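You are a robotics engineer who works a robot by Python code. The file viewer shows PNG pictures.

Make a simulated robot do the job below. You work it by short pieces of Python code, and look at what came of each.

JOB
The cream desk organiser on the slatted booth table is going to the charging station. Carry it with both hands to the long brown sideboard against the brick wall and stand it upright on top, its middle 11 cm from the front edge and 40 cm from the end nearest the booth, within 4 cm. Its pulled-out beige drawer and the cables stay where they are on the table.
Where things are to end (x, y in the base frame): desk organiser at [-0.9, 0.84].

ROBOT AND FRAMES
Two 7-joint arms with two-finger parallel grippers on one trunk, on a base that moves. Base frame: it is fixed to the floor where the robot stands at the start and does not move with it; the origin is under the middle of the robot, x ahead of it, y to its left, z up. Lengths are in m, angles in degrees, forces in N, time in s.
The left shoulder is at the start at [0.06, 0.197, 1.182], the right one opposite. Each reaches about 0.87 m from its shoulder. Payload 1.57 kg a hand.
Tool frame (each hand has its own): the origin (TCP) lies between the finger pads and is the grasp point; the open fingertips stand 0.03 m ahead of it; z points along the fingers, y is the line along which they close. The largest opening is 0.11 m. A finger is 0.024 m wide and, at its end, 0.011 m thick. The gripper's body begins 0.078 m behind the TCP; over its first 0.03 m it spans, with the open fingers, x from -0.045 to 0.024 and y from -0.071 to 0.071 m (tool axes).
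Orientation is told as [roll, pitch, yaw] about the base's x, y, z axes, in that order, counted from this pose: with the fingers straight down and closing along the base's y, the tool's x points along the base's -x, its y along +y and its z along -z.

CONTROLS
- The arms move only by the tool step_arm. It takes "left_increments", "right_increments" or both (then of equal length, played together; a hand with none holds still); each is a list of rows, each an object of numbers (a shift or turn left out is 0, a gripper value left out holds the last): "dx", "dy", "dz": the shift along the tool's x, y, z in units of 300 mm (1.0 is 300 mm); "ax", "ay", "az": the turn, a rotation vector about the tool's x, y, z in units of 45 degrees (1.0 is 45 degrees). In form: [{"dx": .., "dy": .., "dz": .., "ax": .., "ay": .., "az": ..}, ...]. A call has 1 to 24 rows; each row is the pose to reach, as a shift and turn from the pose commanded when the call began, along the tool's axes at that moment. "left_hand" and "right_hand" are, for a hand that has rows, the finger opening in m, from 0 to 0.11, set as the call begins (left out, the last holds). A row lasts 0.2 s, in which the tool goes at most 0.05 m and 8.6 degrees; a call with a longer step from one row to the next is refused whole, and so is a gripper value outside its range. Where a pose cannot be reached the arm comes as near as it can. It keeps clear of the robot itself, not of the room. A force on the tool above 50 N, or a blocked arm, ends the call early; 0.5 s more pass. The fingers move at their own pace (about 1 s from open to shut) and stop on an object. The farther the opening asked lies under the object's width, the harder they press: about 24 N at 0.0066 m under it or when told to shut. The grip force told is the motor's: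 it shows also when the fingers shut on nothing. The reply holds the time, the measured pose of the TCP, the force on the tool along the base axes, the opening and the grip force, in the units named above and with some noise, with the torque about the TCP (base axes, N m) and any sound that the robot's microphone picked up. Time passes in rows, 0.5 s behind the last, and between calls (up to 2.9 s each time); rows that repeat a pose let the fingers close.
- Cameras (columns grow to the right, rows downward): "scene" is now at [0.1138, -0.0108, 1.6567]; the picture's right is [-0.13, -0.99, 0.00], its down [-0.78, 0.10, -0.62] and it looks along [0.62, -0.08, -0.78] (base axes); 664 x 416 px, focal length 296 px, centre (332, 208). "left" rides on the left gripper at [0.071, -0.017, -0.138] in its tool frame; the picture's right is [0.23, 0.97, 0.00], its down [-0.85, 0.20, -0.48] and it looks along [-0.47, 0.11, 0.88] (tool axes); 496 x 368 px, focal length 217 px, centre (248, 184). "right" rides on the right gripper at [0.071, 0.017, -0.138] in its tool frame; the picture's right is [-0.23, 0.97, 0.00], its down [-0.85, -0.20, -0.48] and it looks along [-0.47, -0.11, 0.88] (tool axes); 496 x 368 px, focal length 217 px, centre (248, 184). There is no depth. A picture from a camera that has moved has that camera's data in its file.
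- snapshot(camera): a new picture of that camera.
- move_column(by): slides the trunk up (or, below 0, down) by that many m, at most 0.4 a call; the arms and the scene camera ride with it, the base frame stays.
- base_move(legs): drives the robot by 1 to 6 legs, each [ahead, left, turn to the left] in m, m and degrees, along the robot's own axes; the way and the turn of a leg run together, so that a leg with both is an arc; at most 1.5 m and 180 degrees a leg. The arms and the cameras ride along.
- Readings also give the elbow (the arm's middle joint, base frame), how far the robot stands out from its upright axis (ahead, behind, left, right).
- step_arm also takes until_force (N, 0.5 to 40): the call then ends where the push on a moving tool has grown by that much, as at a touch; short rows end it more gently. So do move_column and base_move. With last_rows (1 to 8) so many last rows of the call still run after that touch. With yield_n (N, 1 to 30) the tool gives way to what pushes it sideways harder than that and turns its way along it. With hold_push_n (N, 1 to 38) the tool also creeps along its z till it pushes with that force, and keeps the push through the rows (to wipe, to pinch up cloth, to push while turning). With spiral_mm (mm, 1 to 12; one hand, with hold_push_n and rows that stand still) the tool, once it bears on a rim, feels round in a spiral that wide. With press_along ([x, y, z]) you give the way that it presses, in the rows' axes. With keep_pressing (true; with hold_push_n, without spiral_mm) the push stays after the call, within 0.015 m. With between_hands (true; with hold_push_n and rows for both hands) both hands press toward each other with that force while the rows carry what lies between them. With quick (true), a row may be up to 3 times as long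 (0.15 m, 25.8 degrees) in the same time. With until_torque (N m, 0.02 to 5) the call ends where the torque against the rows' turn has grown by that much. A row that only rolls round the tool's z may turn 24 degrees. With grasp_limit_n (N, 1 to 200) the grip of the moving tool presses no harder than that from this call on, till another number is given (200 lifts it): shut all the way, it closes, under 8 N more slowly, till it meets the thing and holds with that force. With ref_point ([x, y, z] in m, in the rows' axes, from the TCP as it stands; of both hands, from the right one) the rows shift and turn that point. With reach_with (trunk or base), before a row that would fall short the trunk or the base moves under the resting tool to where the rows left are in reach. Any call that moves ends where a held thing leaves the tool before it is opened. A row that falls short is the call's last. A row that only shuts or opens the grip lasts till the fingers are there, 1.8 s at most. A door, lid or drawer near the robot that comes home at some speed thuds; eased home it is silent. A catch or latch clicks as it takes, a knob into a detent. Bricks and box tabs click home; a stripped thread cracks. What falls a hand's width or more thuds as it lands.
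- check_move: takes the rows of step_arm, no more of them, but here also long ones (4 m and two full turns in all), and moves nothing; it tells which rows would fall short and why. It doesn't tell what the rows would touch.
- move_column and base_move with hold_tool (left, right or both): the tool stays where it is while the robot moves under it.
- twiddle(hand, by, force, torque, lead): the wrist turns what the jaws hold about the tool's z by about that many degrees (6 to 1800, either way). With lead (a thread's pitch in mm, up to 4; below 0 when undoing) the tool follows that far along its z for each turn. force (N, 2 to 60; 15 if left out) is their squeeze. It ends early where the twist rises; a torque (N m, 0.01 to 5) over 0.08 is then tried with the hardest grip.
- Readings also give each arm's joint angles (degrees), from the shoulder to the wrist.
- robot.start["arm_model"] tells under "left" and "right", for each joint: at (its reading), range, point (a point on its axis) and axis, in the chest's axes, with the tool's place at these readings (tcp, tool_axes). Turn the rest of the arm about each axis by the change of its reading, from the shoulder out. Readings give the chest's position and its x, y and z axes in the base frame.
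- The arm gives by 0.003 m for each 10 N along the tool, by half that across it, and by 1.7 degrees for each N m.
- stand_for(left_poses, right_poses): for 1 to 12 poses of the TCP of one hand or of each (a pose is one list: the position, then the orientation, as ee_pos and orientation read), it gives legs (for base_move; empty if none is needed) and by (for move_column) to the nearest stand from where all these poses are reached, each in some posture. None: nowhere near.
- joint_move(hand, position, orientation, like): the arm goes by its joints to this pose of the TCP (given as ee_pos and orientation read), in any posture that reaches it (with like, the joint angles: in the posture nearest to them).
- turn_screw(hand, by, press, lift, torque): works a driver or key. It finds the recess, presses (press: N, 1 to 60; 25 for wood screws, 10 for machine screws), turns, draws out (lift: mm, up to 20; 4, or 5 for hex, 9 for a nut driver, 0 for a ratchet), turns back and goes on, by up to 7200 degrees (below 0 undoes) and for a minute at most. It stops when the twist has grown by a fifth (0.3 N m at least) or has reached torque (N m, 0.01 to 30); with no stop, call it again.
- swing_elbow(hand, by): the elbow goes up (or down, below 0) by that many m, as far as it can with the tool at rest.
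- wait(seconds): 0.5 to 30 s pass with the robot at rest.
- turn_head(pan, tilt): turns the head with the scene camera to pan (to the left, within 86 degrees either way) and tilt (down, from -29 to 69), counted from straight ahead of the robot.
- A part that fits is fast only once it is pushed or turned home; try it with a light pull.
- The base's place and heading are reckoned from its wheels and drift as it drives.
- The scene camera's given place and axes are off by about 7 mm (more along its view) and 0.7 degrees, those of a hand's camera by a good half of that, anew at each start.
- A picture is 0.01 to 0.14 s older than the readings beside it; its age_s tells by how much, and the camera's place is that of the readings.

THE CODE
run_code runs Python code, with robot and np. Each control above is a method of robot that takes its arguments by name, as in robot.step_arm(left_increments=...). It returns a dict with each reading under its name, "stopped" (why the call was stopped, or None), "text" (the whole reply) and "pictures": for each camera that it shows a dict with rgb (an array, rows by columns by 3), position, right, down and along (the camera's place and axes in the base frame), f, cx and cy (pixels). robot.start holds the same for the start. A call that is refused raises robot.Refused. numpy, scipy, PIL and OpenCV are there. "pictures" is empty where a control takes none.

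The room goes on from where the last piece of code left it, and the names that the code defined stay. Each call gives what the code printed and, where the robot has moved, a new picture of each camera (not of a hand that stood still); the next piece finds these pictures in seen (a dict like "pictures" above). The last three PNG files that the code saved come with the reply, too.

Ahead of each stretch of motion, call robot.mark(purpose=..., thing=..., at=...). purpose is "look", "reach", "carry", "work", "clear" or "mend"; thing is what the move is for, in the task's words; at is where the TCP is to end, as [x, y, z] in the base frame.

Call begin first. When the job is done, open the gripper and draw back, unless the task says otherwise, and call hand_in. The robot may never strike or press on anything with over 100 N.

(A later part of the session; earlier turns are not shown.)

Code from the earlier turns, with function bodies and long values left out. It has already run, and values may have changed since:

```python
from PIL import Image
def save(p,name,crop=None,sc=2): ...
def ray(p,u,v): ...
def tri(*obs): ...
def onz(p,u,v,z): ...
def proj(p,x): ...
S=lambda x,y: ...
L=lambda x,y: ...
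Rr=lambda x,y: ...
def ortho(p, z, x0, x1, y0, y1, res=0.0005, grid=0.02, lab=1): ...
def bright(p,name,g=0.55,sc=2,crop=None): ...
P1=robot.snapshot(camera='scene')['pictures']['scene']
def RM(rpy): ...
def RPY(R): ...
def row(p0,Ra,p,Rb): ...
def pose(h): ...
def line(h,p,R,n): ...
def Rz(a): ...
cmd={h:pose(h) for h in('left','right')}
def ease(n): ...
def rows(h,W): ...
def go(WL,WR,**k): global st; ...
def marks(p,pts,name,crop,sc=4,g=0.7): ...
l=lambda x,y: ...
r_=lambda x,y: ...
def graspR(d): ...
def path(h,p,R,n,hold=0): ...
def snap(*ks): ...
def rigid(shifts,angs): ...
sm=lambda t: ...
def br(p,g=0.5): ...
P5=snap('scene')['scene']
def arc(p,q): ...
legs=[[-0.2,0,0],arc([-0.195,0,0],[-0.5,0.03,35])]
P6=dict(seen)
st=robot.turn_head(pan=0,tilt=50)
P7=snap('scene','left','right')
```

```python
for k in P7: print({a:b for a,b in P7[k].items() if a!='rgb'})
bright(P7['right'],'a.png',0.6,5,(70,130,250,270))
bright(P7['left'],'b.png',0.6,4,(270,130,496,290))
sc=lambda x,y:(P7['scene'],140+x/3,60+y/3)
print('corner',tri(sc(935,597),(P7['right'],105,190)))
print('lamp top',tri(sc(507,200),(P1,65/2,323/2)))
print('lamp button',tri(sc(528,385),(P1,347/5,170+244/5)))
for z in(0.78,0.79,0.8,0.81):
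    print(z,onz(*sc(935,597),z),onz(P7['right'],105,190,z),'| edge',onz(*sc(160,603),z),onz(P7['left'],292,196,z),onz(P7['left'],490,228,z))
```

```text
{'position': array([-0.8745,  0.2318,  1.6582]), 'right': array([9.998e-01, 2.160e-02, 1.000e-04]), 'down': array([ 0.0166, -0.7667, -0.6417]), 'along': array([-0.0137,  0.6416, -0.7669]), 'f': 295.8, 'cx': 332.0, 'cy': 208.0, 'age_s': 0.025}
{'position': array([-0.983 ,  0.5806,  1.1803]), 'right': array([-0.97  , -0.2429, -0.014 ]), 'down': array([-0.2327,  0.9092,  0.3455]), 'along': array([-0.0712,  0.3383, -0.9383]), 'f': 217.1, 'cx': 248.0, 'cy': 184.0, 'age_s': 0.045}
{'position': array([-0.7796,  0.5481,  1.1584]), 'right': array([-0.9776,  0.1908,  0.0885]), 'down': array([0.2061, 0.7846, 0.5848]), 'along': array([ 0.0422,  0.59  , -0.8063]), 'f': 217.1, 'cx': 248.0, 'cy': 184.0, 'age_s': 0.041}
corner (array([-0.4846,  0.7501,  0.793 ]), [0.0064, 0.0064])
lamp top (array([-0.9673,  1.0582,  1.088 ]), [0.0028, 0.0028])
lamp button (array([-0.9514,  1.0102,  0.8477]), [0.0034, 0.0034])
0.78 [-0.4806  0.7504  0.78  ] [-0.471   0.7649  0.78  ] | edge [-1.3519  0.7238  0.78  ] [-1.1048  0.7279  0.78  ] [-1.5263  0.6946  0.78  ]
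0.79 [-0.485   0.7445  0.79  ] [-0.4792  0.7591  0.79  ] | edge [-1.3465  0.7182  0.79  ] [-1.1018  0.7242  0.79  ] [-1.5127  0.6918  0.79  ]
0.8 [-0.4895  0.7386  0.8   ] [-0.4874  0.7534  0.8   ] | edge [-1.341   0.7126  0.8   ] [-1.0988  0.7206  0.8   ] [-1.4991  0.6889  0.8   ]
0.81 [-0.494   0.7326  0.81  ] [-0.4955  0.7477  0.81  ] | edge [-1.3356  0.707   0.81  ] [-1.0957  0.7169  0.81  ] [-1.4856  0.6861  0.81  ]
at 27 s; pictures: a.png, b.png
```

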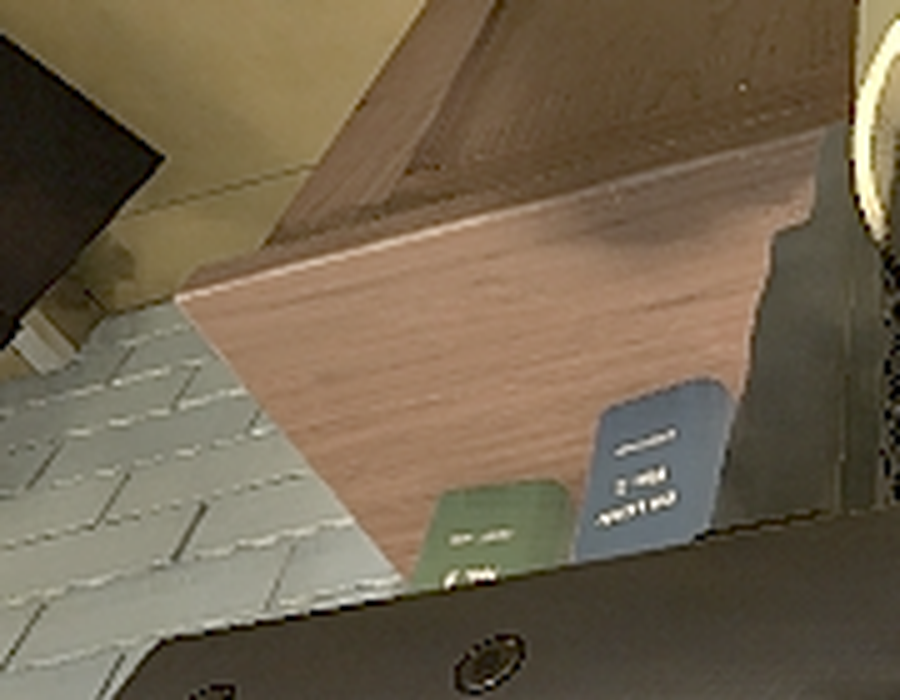

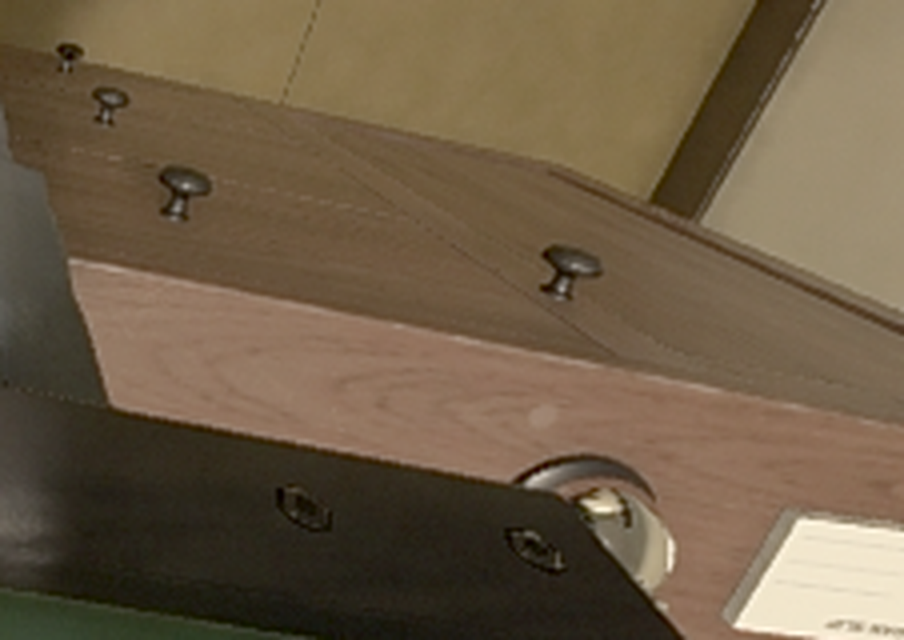

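```python
robot.mark(purpose="carry",thing="cream desk organiser",at=[-0.783,0.838,1.03])
st=robot.base_move(legs=[[0.198,0.007,0]]);print(st['stopped'],st['text'])
P8=snap('scene','left','right')
bright(P8['scene'],'a.png',0.7,3,(140,110,540,380))
Image.fromarray(np.hstack([ortho(br(P8[k],0.7),0.80,-1.3,-0.4,0.62,1.1,0.001,0.05) for k in('scene','left','right')])).save('b.png')
```

```text
None t: 29.1
left_ee_pos: [-1.0056, 0.8276, 1.0324]
left_orientation: [-2.6, 7.9, 90.8]
left_wrist_force: [-3.7, 1.1, -1.4]
left_torque: [-0.08, 0.04, -0.06]
left_grip_width: 0.0033
left_grip_force: 23.5
left_joint angles: [3.3, 37.9, 17.5, 85.5, -7.2, 65.3, 14.5]
left_elbow: [-1.089, 0.5833, 1.4075]
right_ee_pos: [-0.783, 0.8327, 1.0314]
right_orientation: [3.3, -8.4, 91.6]
right_wrist_force: [3.6, -0.8, 0.1]
right_torque: [0.14, 0.15, 0.44]
right_grip_width: 0.0039
right_grip_force: 23.7
right_joint angles: [-13.6, 26.3, -4.7, 103.8, 6.1, 41.3, 4.7]
right_elbow: [-0.7309, 0.5438, 1.4436]
trunk travel left (down, up): [-0.677, 0.313]
robot x, y, heading: [-0.8833, 0.3108, 91.2]
stands out: [0.601, 0.321, 0.294, 0.306]
chest position: [-0.8844, 0.3143, 1.1812]
chest axes: [[-0.0214, 0.9998, -0.0023], [-0.9998, -0.0214, 0.0], [-0.0001, 0.0023, 1.0]]
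head pan, tilt: [0.1, 49.9]
at 29 s; pictures: scene, right, left, a.png, b.png
```

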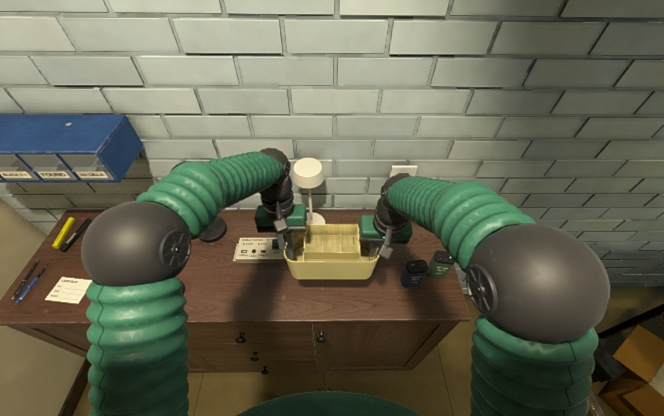

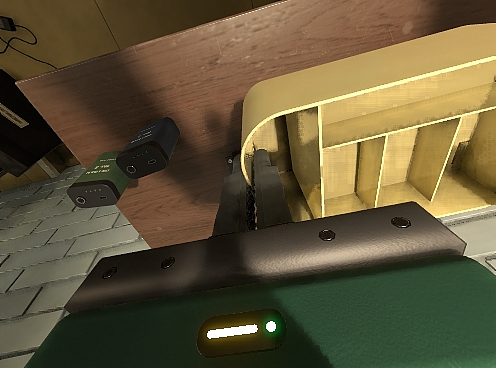

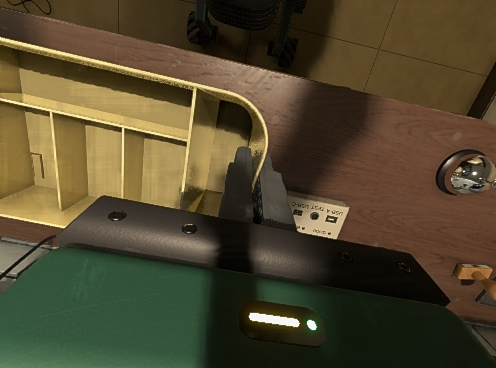

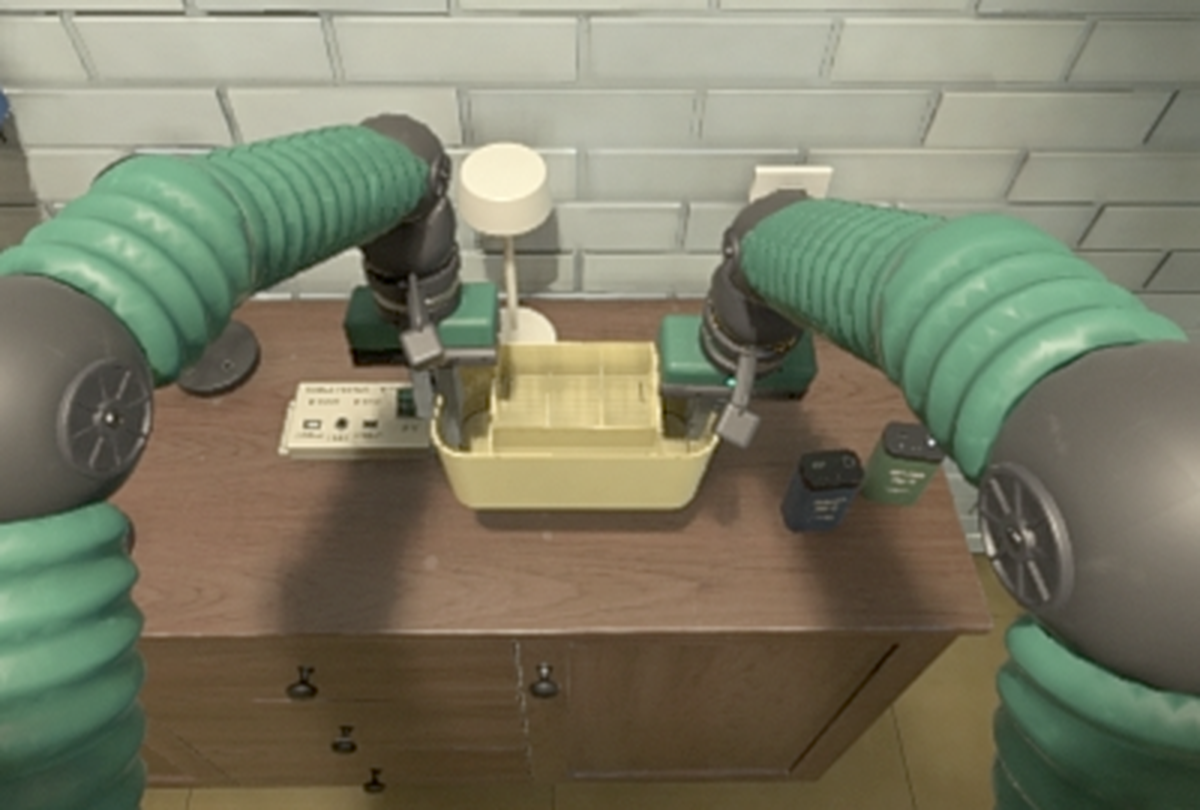

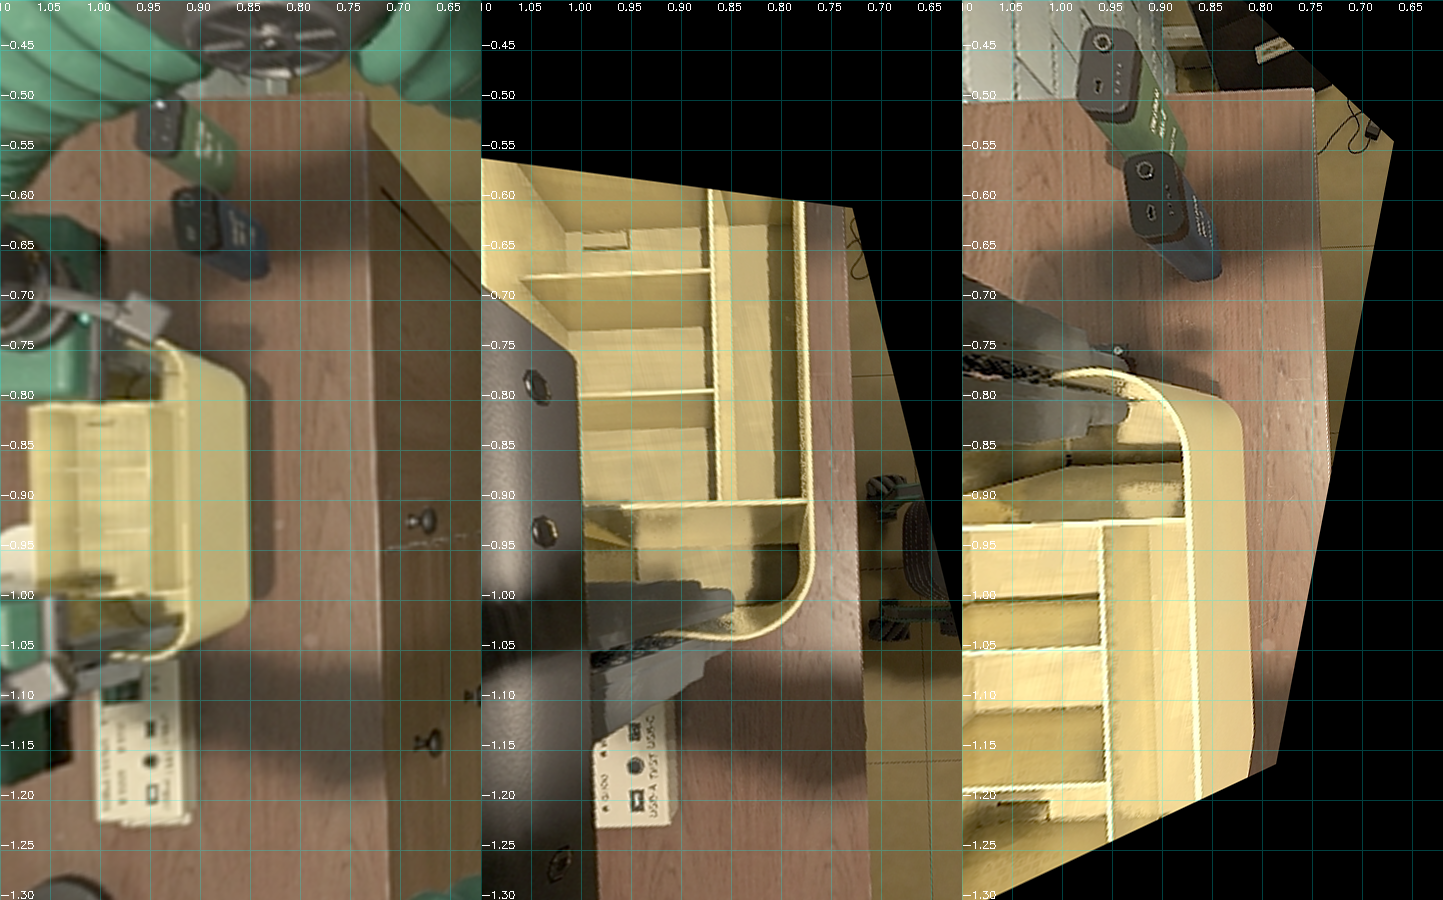

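```python
hd=st['robot x, y, heading'][2]
cmd['left']=(np.array(st['left_ee_pos']),RM([-3.03,7.99,-0.42+hd]));cmd['right']=(np.array(st['right_ee_pos']),RM([3.03,-7.99,-0.42+hd]))
WL,WR=rigid([np.array([0,0.005,-0.118])*t for t in ease(8)],[0]*8)
robot.mark(purpose="carry",thing="cream desk organiser",at=[-0.783,0.838,0.89])
go(WL,WR)
if st['stopped'] is None and st['left_wrist_force'][2]+st['right_wrist_force'][2]<2:
    keep=dict(cmd)
    WL,WR=rigid([[0,0,-0.004*i] for i in range(1,14)],[0]*13)
    go(WL,WR,until_force=4)
```

```text
None
t: 31.2
left_ee_pos: [-1.0053, 0.8339, 0.913]
left_orientation: [-2.6, 7.9, 90.8]
left_wrist_force: [-3.8, 1.2, -0.7]
left_torque: [-0.17, 0.0, -0.11]
left_grip_width: 0.0033
left_grip_force: 24.1
left_joint angles: [1.3, 50.8, 14.6, 86.2, -9.6, 51.7, 15.0]
left_elbow: [-1.082, 0.6284, 1.3502]
right_ee_pos: [-0.7837, 0.8389, 0.9126]
right_orientation: [3.4, -8.2, 91.6]
right_wrist_force: [4.3, -1.9, 0.2]
right_torque: [0.15, 0.1, 0.42]
right_grip_width: 0.0039
right_grip_force: 24.3
right_joint angles: [-11.3, 41.2, -2.2, 104.8, 7.7, 25.4, 2.5]
right_elbow: [-0.7355, 0.6031, 1.3921]
left joints allow a turn about the tool's z of: [220.0, -180.0]
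right joints allow a turn about the tool's z of: [100.0, -230.0]
trunk travel left (down, up): [-0.677, 0.313]
robot x, y, heading: [-0.8833, 0.3108, 91.2]
stands out: [0.609, 0.321, 0.294, 0.306]
chest position: [-0.8828, 0.3155, 1.1807]
chest axes: [[-0.0214, 0.9998, -0.0028], [-0.9998, -0.0214, -0.0001], [-0.0002, 0.0028, 1.0]]
head pan, tilt: [0.1, 49.9]
stopped in row 10 (right hand): the force on the tool changed by as much as was asked; the commanded pose now lies on the row's line, as far along as the tool got
t: 33.7
left_ee_pos: [-1.0058, 0.8335, 0.8819]
left_orientation: [-2.8, 7.9, 90.5]
left_wrist_force: [-2.8, 1.8, -0.5]
left_torque: [-0.04, -0.04, -0.11]
left_grip_width: 0.0033
left_grip_force: 24.0
left_joint angles: [0.9, 54.9, 13.9, 85.4, -10.1, 48.4, 14.6]
left_elbow: [-1.0829, 0.6401, 1.333]
right_ee_pos: [-0.7848, 0.8385, 0.8808]
right_orientation: [3.3, -8.2, 91.6]
right_wrist_force: [1.7, -0.5, -1.5]
right_torque: [0.04, 0.04, 0.34]
right_grip_width: 0.0039
right_grip_force: 23.7
right_joint angles: [-11.0, 45.8, -1.6, 104.0, 7.9, 21.7, 2.3]
right_elbow: [-0.7383, 0.6159, 1.3756]
left joints allow a turn about the tool's z of: [220.0, -180.0]
right joints allow a turn about the tool's z of: [110.0, -230.0]
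trunk travel left (down, up): [-0.677, 0.313]
robot x, y, heading: [-0.8833, 0.3107, 91.2]
stands out: [0.61, 0.321, 0.294, 0.306]
chest position: [-0.8829, 0.3156, 1.1807]
chest axes: [[-0.0214, 0.9998, -0.003], [-0.9998, -0.0214, -0.0002], [-0.0003, 0.003, 1.0]]
head pan, tilt: [0.1, 49.9]
stopped in row 10 (right hand): the force on the tool changed by as much as was asked; the commanded pose now lies on the row's line, as far along as the tool got
at 34 s; pictures: scene, right, left
```

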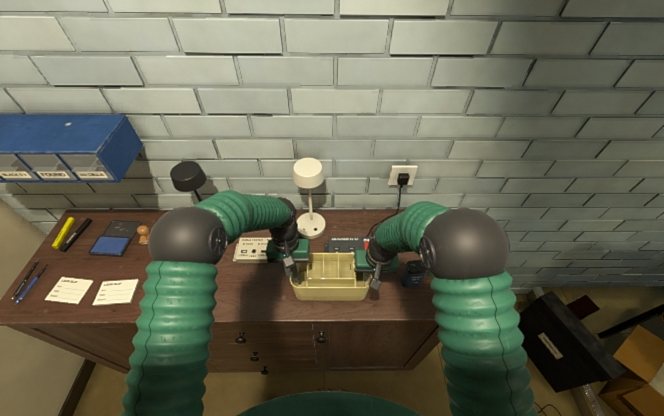

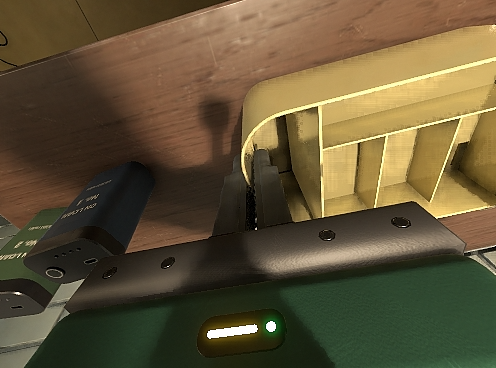

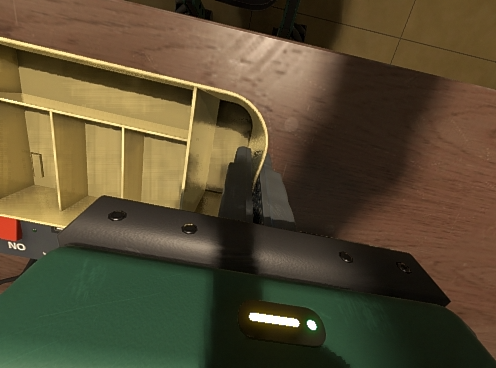

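```python
P9=snap('scene','left','right')
bright(P9['scene'],'a.png',0.7,6,(230,210,440,340))
bright(P9['right'],'c.png',0.7,2)
Image.fromarray(np.hstack([ortho(br(P9[k],0.7),0.795,-1.3,-0.4,0.62,1.1,0.001,0.05) for k in('scene','left','right')])).save('b.png')
print('spot',tri((P9['left'],291,123),(P8['scene'],140+433/3,110+536/3)))
```

```text
spot (array([-1.0273,  0.7873,  0.8678]), [0.0019, 0.0019])
at 34 s; pictures: a.png, c.png, b.png
```

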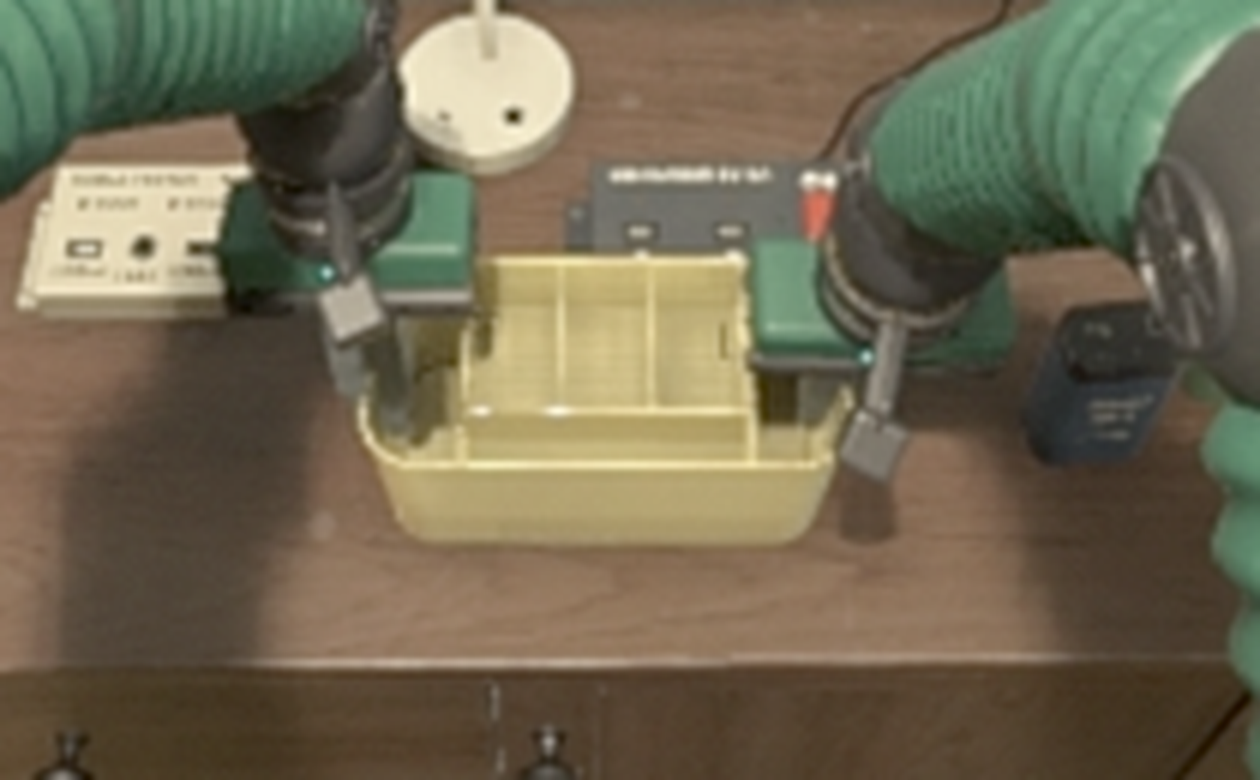

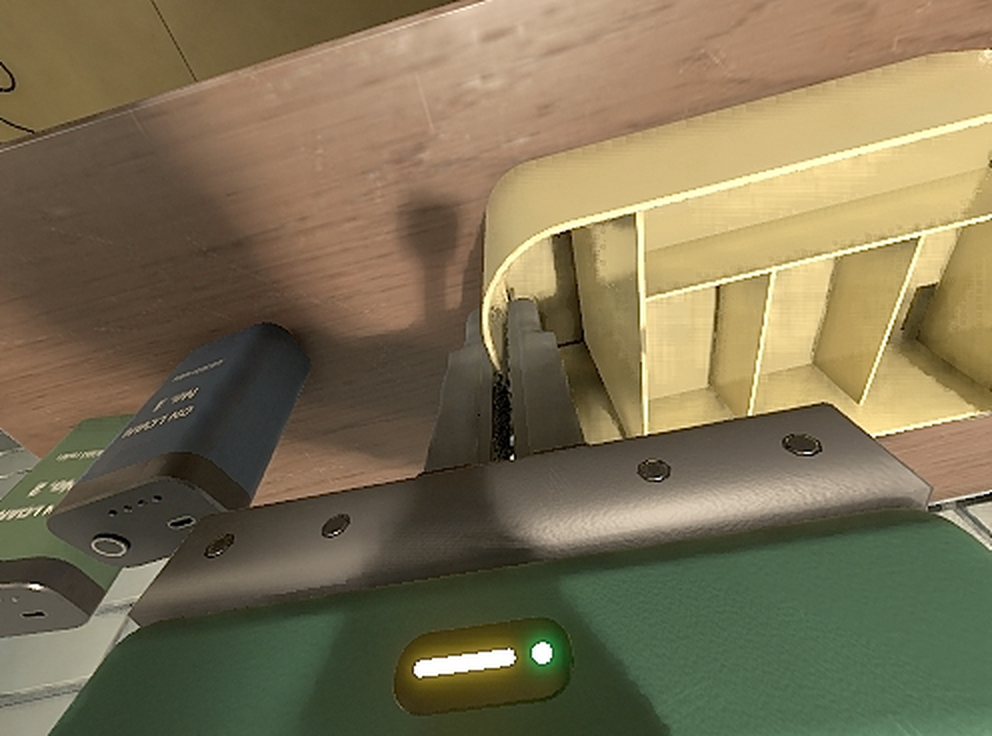

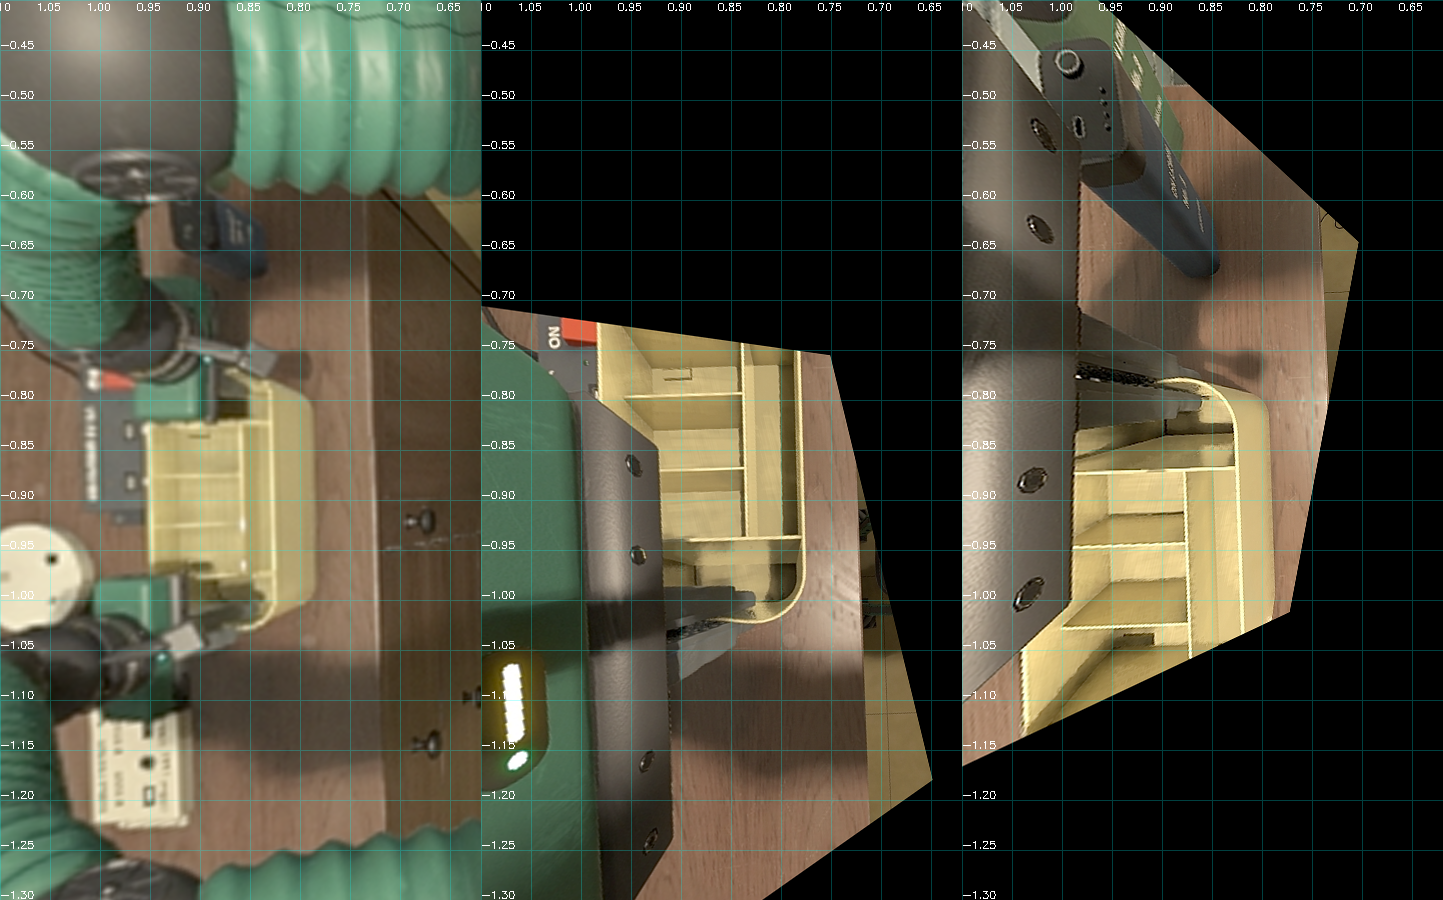

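```python
robot.mark(purpose="clear",thing="cream desk organiser",at=[-0.74,0.70,1.05])
go([cmd['left']]*2,[cmd['right']]*2,left_hand=0.03,right_hand=0.03)
if st['stopped'] is None and min(st['left_grip_width'],st['right_grip_width'])>0.026:
    k=np.arange(1,13);up=0.17*sm(k/11);w=sm((k-5)/7)
    W={}
    for h,sx in(('left',-1),('right',1)):
        p0,Ra=cmd[h]
        W[h]=[(p0+np.array([sx*0.05*min(a,0.06)+sx*0.045*b,-0.13*b,a]),Ra) for a,b in zip(up,w)]
    c=robot.check_move(left_increments=rows('left',W['left']),right_increments=rows('right',W['right']));print(c['text'])
    if 'every row is in reach' in c: go(W['left'],W['right'])
P10=snap('scene','left','right')
bright(P10['scene'],'a.png',0.7,5,(220,190,490,350))
Image.fromarray(np.hstack([ortho(br(P10['scene'],0.7),z,-1.3,-0.4,0.62,1.1,0.001,0.05) for z in(0.795,0.902)]+[ortho(br(P10['right'],0.7),0.795,-1.3,-0.4,0.62,1.1,0.001,0.05)])).save('b.png')
```

```text
None
t: 34.5
left_ee_pos: [-1.0043, 0.8331, 0.882]
left_orientation: [-2.8, 7.9, 91.1]
left_wrist_force: [0.2, 0.1, -0.5]
left_mean force: [-0.48, 0.16, -0.08]
left_torque: [0.0, -0.02, 0.0]
left_grip_width: 0.0304
left_grip_force: 0.1
left_joint angles: [0.7, 54.7, 13.8, 85.5, -9.9, 48.4, 15.2]
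left_elbow: [-1.0829, 0.6397, 1.3335]
right_ee_pos: [-0.7857, 0.839, 0.8811]
right_orientation: [3.2, -8.0, 91.0]
right_wrist_force: [-0.2, -0.1, -0.8]
right_mean force: [0.51, -0.42, 0.03]
right_torque: [-0.02, -0.01, 0.02]
right_grip_width: 0.0297
right_grip_force: 0.1
right_joint angles: [-11.3, 45.9, -1.8, 103.6, 8.1, 22.0, 2.9]
right_elbow: [-0.7366, 0.6169, 1.374]
left joints allow a turn about the tool's z of: [220.0, -180.0]
right joints allow a turn about the tool's z of: [110.0, -230.0]
trunk travel left (down, up): [-0.677, 0.313]
robot x, y, heading: [-0.8833, 0.3107, 91.2]
stands out: [0.609, 0.321, 0.294, 0.306]
chest position: [-0.8828, 0.3156, 1.1807]
chest axes: [[-0.0214, 0.9998, -0.0029], [-0.9998, -0.0214, -0.0001], [-0.0002, 0.0029, 1.0]]
head pan, tilt: [0.1, 49.9]
every row is in reach
None
t: 37.3
left_ee_pos: [-1.0523, 0.7024, 1.0513]
left_orientation: [-2.8, 7.8, 91.1]
left_wrist_force: [0.1, -0.6, -0.2]
left_torque: [-0.03, 0.01, -0.01]
left_grip_width: 0.0304
left_grip_force: 0.1
left_joint angles: [11.5, 15.2, 17.3, 117.2, -1.1, 55.7, 6.3]
left_elbow: [-1.0956, 0.4818, 1.47]
right_ee_pos: [-0.7401, 0.7095, 1.052]
right_orientation: [3.2, -8.0, 91.0]
right_wrist_force: [1.3, -0.4, -0.7]
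right_torque: [0.01, 0.01, 0.01]
right_grip_width: 0.0297
right_grip_force: 0.0
right_joint angles: [-10.8, 4.1, -4.9, 131.3, 4.5, 36.2, 2.6]
right_elbow: [-0.6964, 0.4307, 1.4883]
left joints allow a turn about the tool's z of: [240.0, -170.0]
right joints allow a turn about the tool's z of: [170.0, -170.0]
trunk travel left (down, up): [-0.677, 0.313]
robot x, y, heading: [-0.8833, 0.3106, 91.2]
stands out: [0.475, 0.322, 0.294, 0.306]
chest position: [-0.8841, 0.3133, 1.1805]
chest axes: [[-0.0214, 0.9998, -0.0019], [-0.9998, -0.0214, -0.0001], [-0.0001, 0.0019, 1.0]]
head pan, tilt: [0.1, 49.9]
at 37 s; pictures: scene, right, left, a.png, b.png
```

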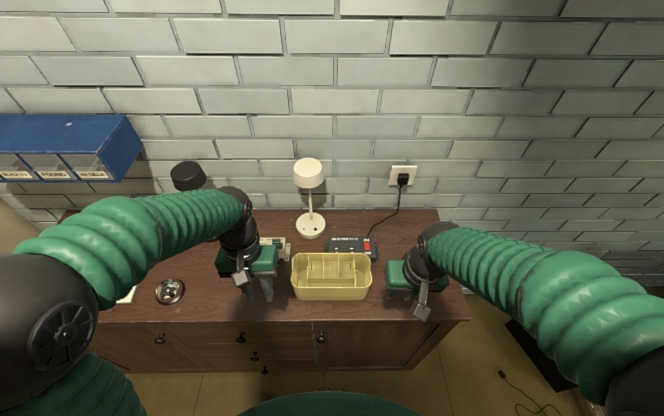

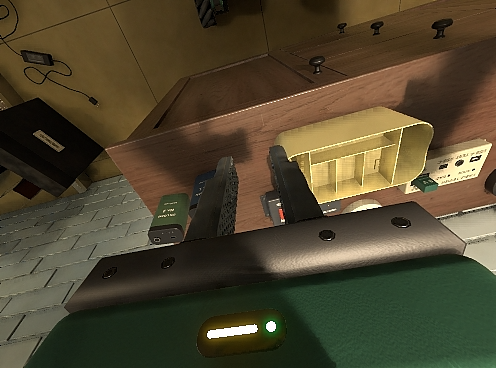

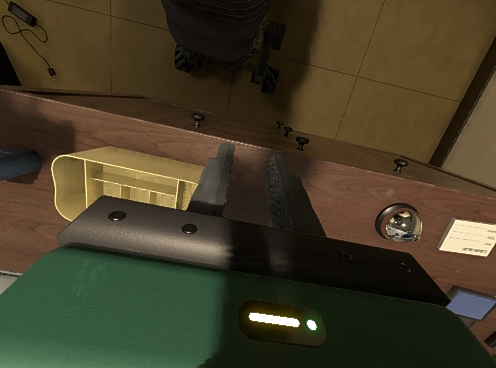

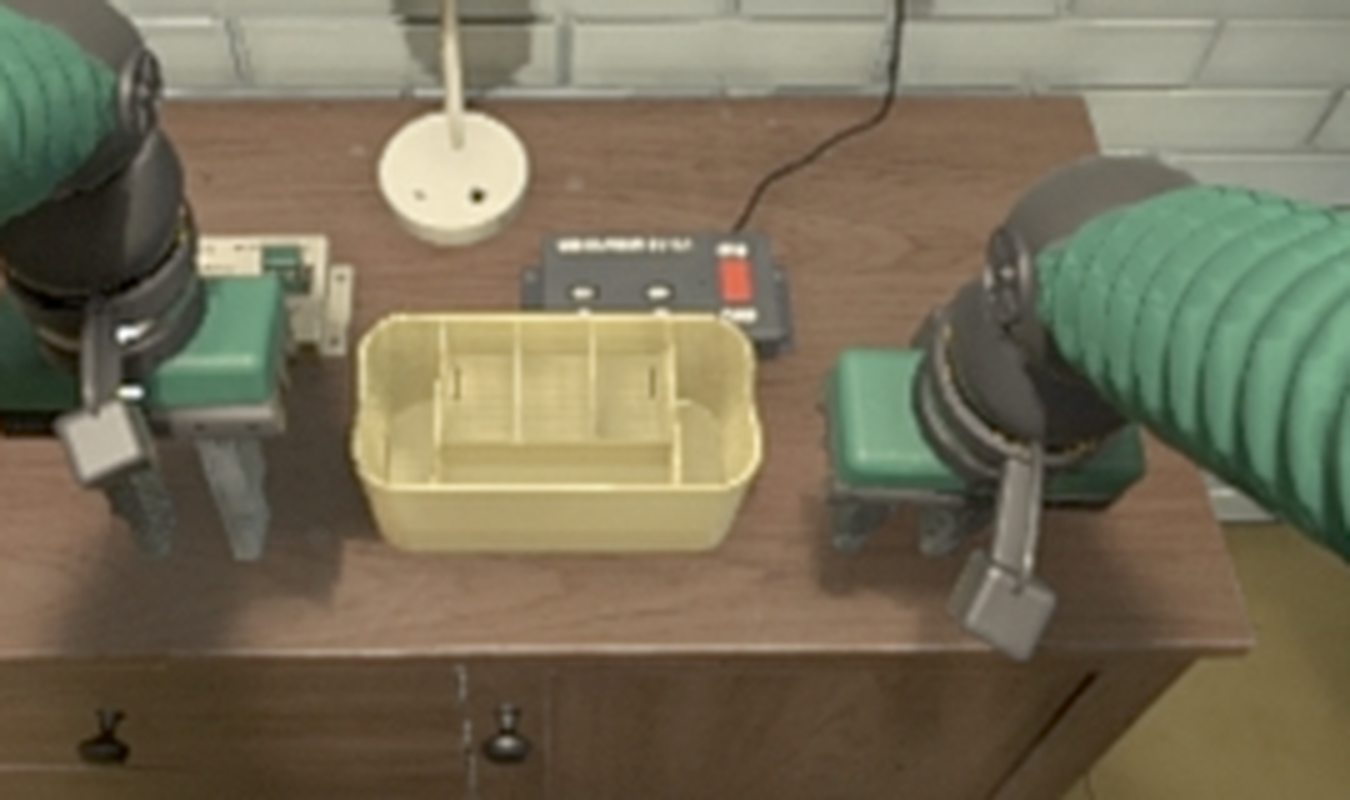

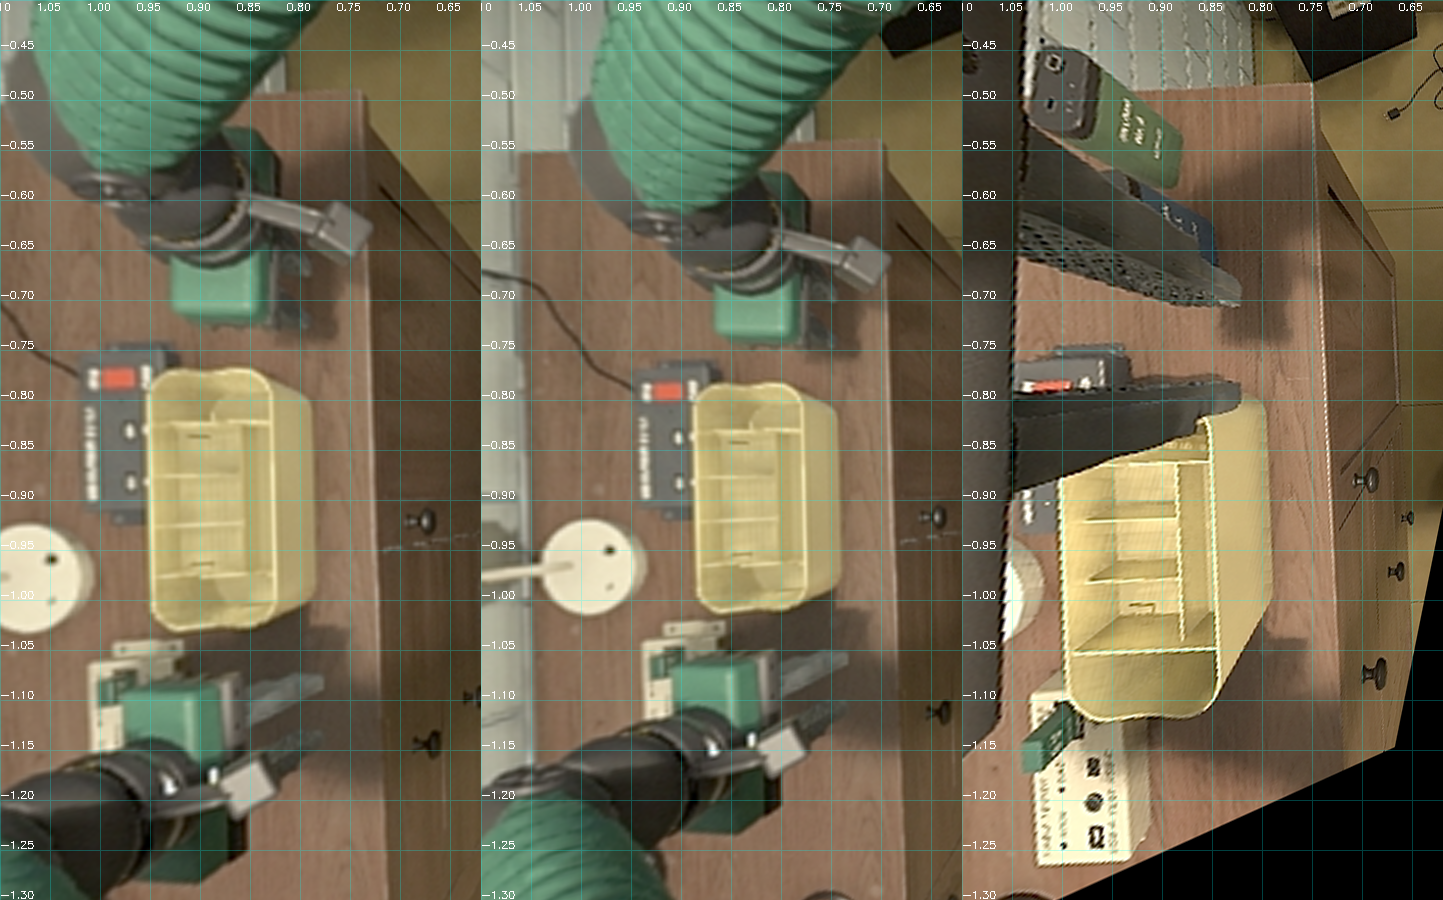

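Request:
hand_in()

```text
Handed in.
```

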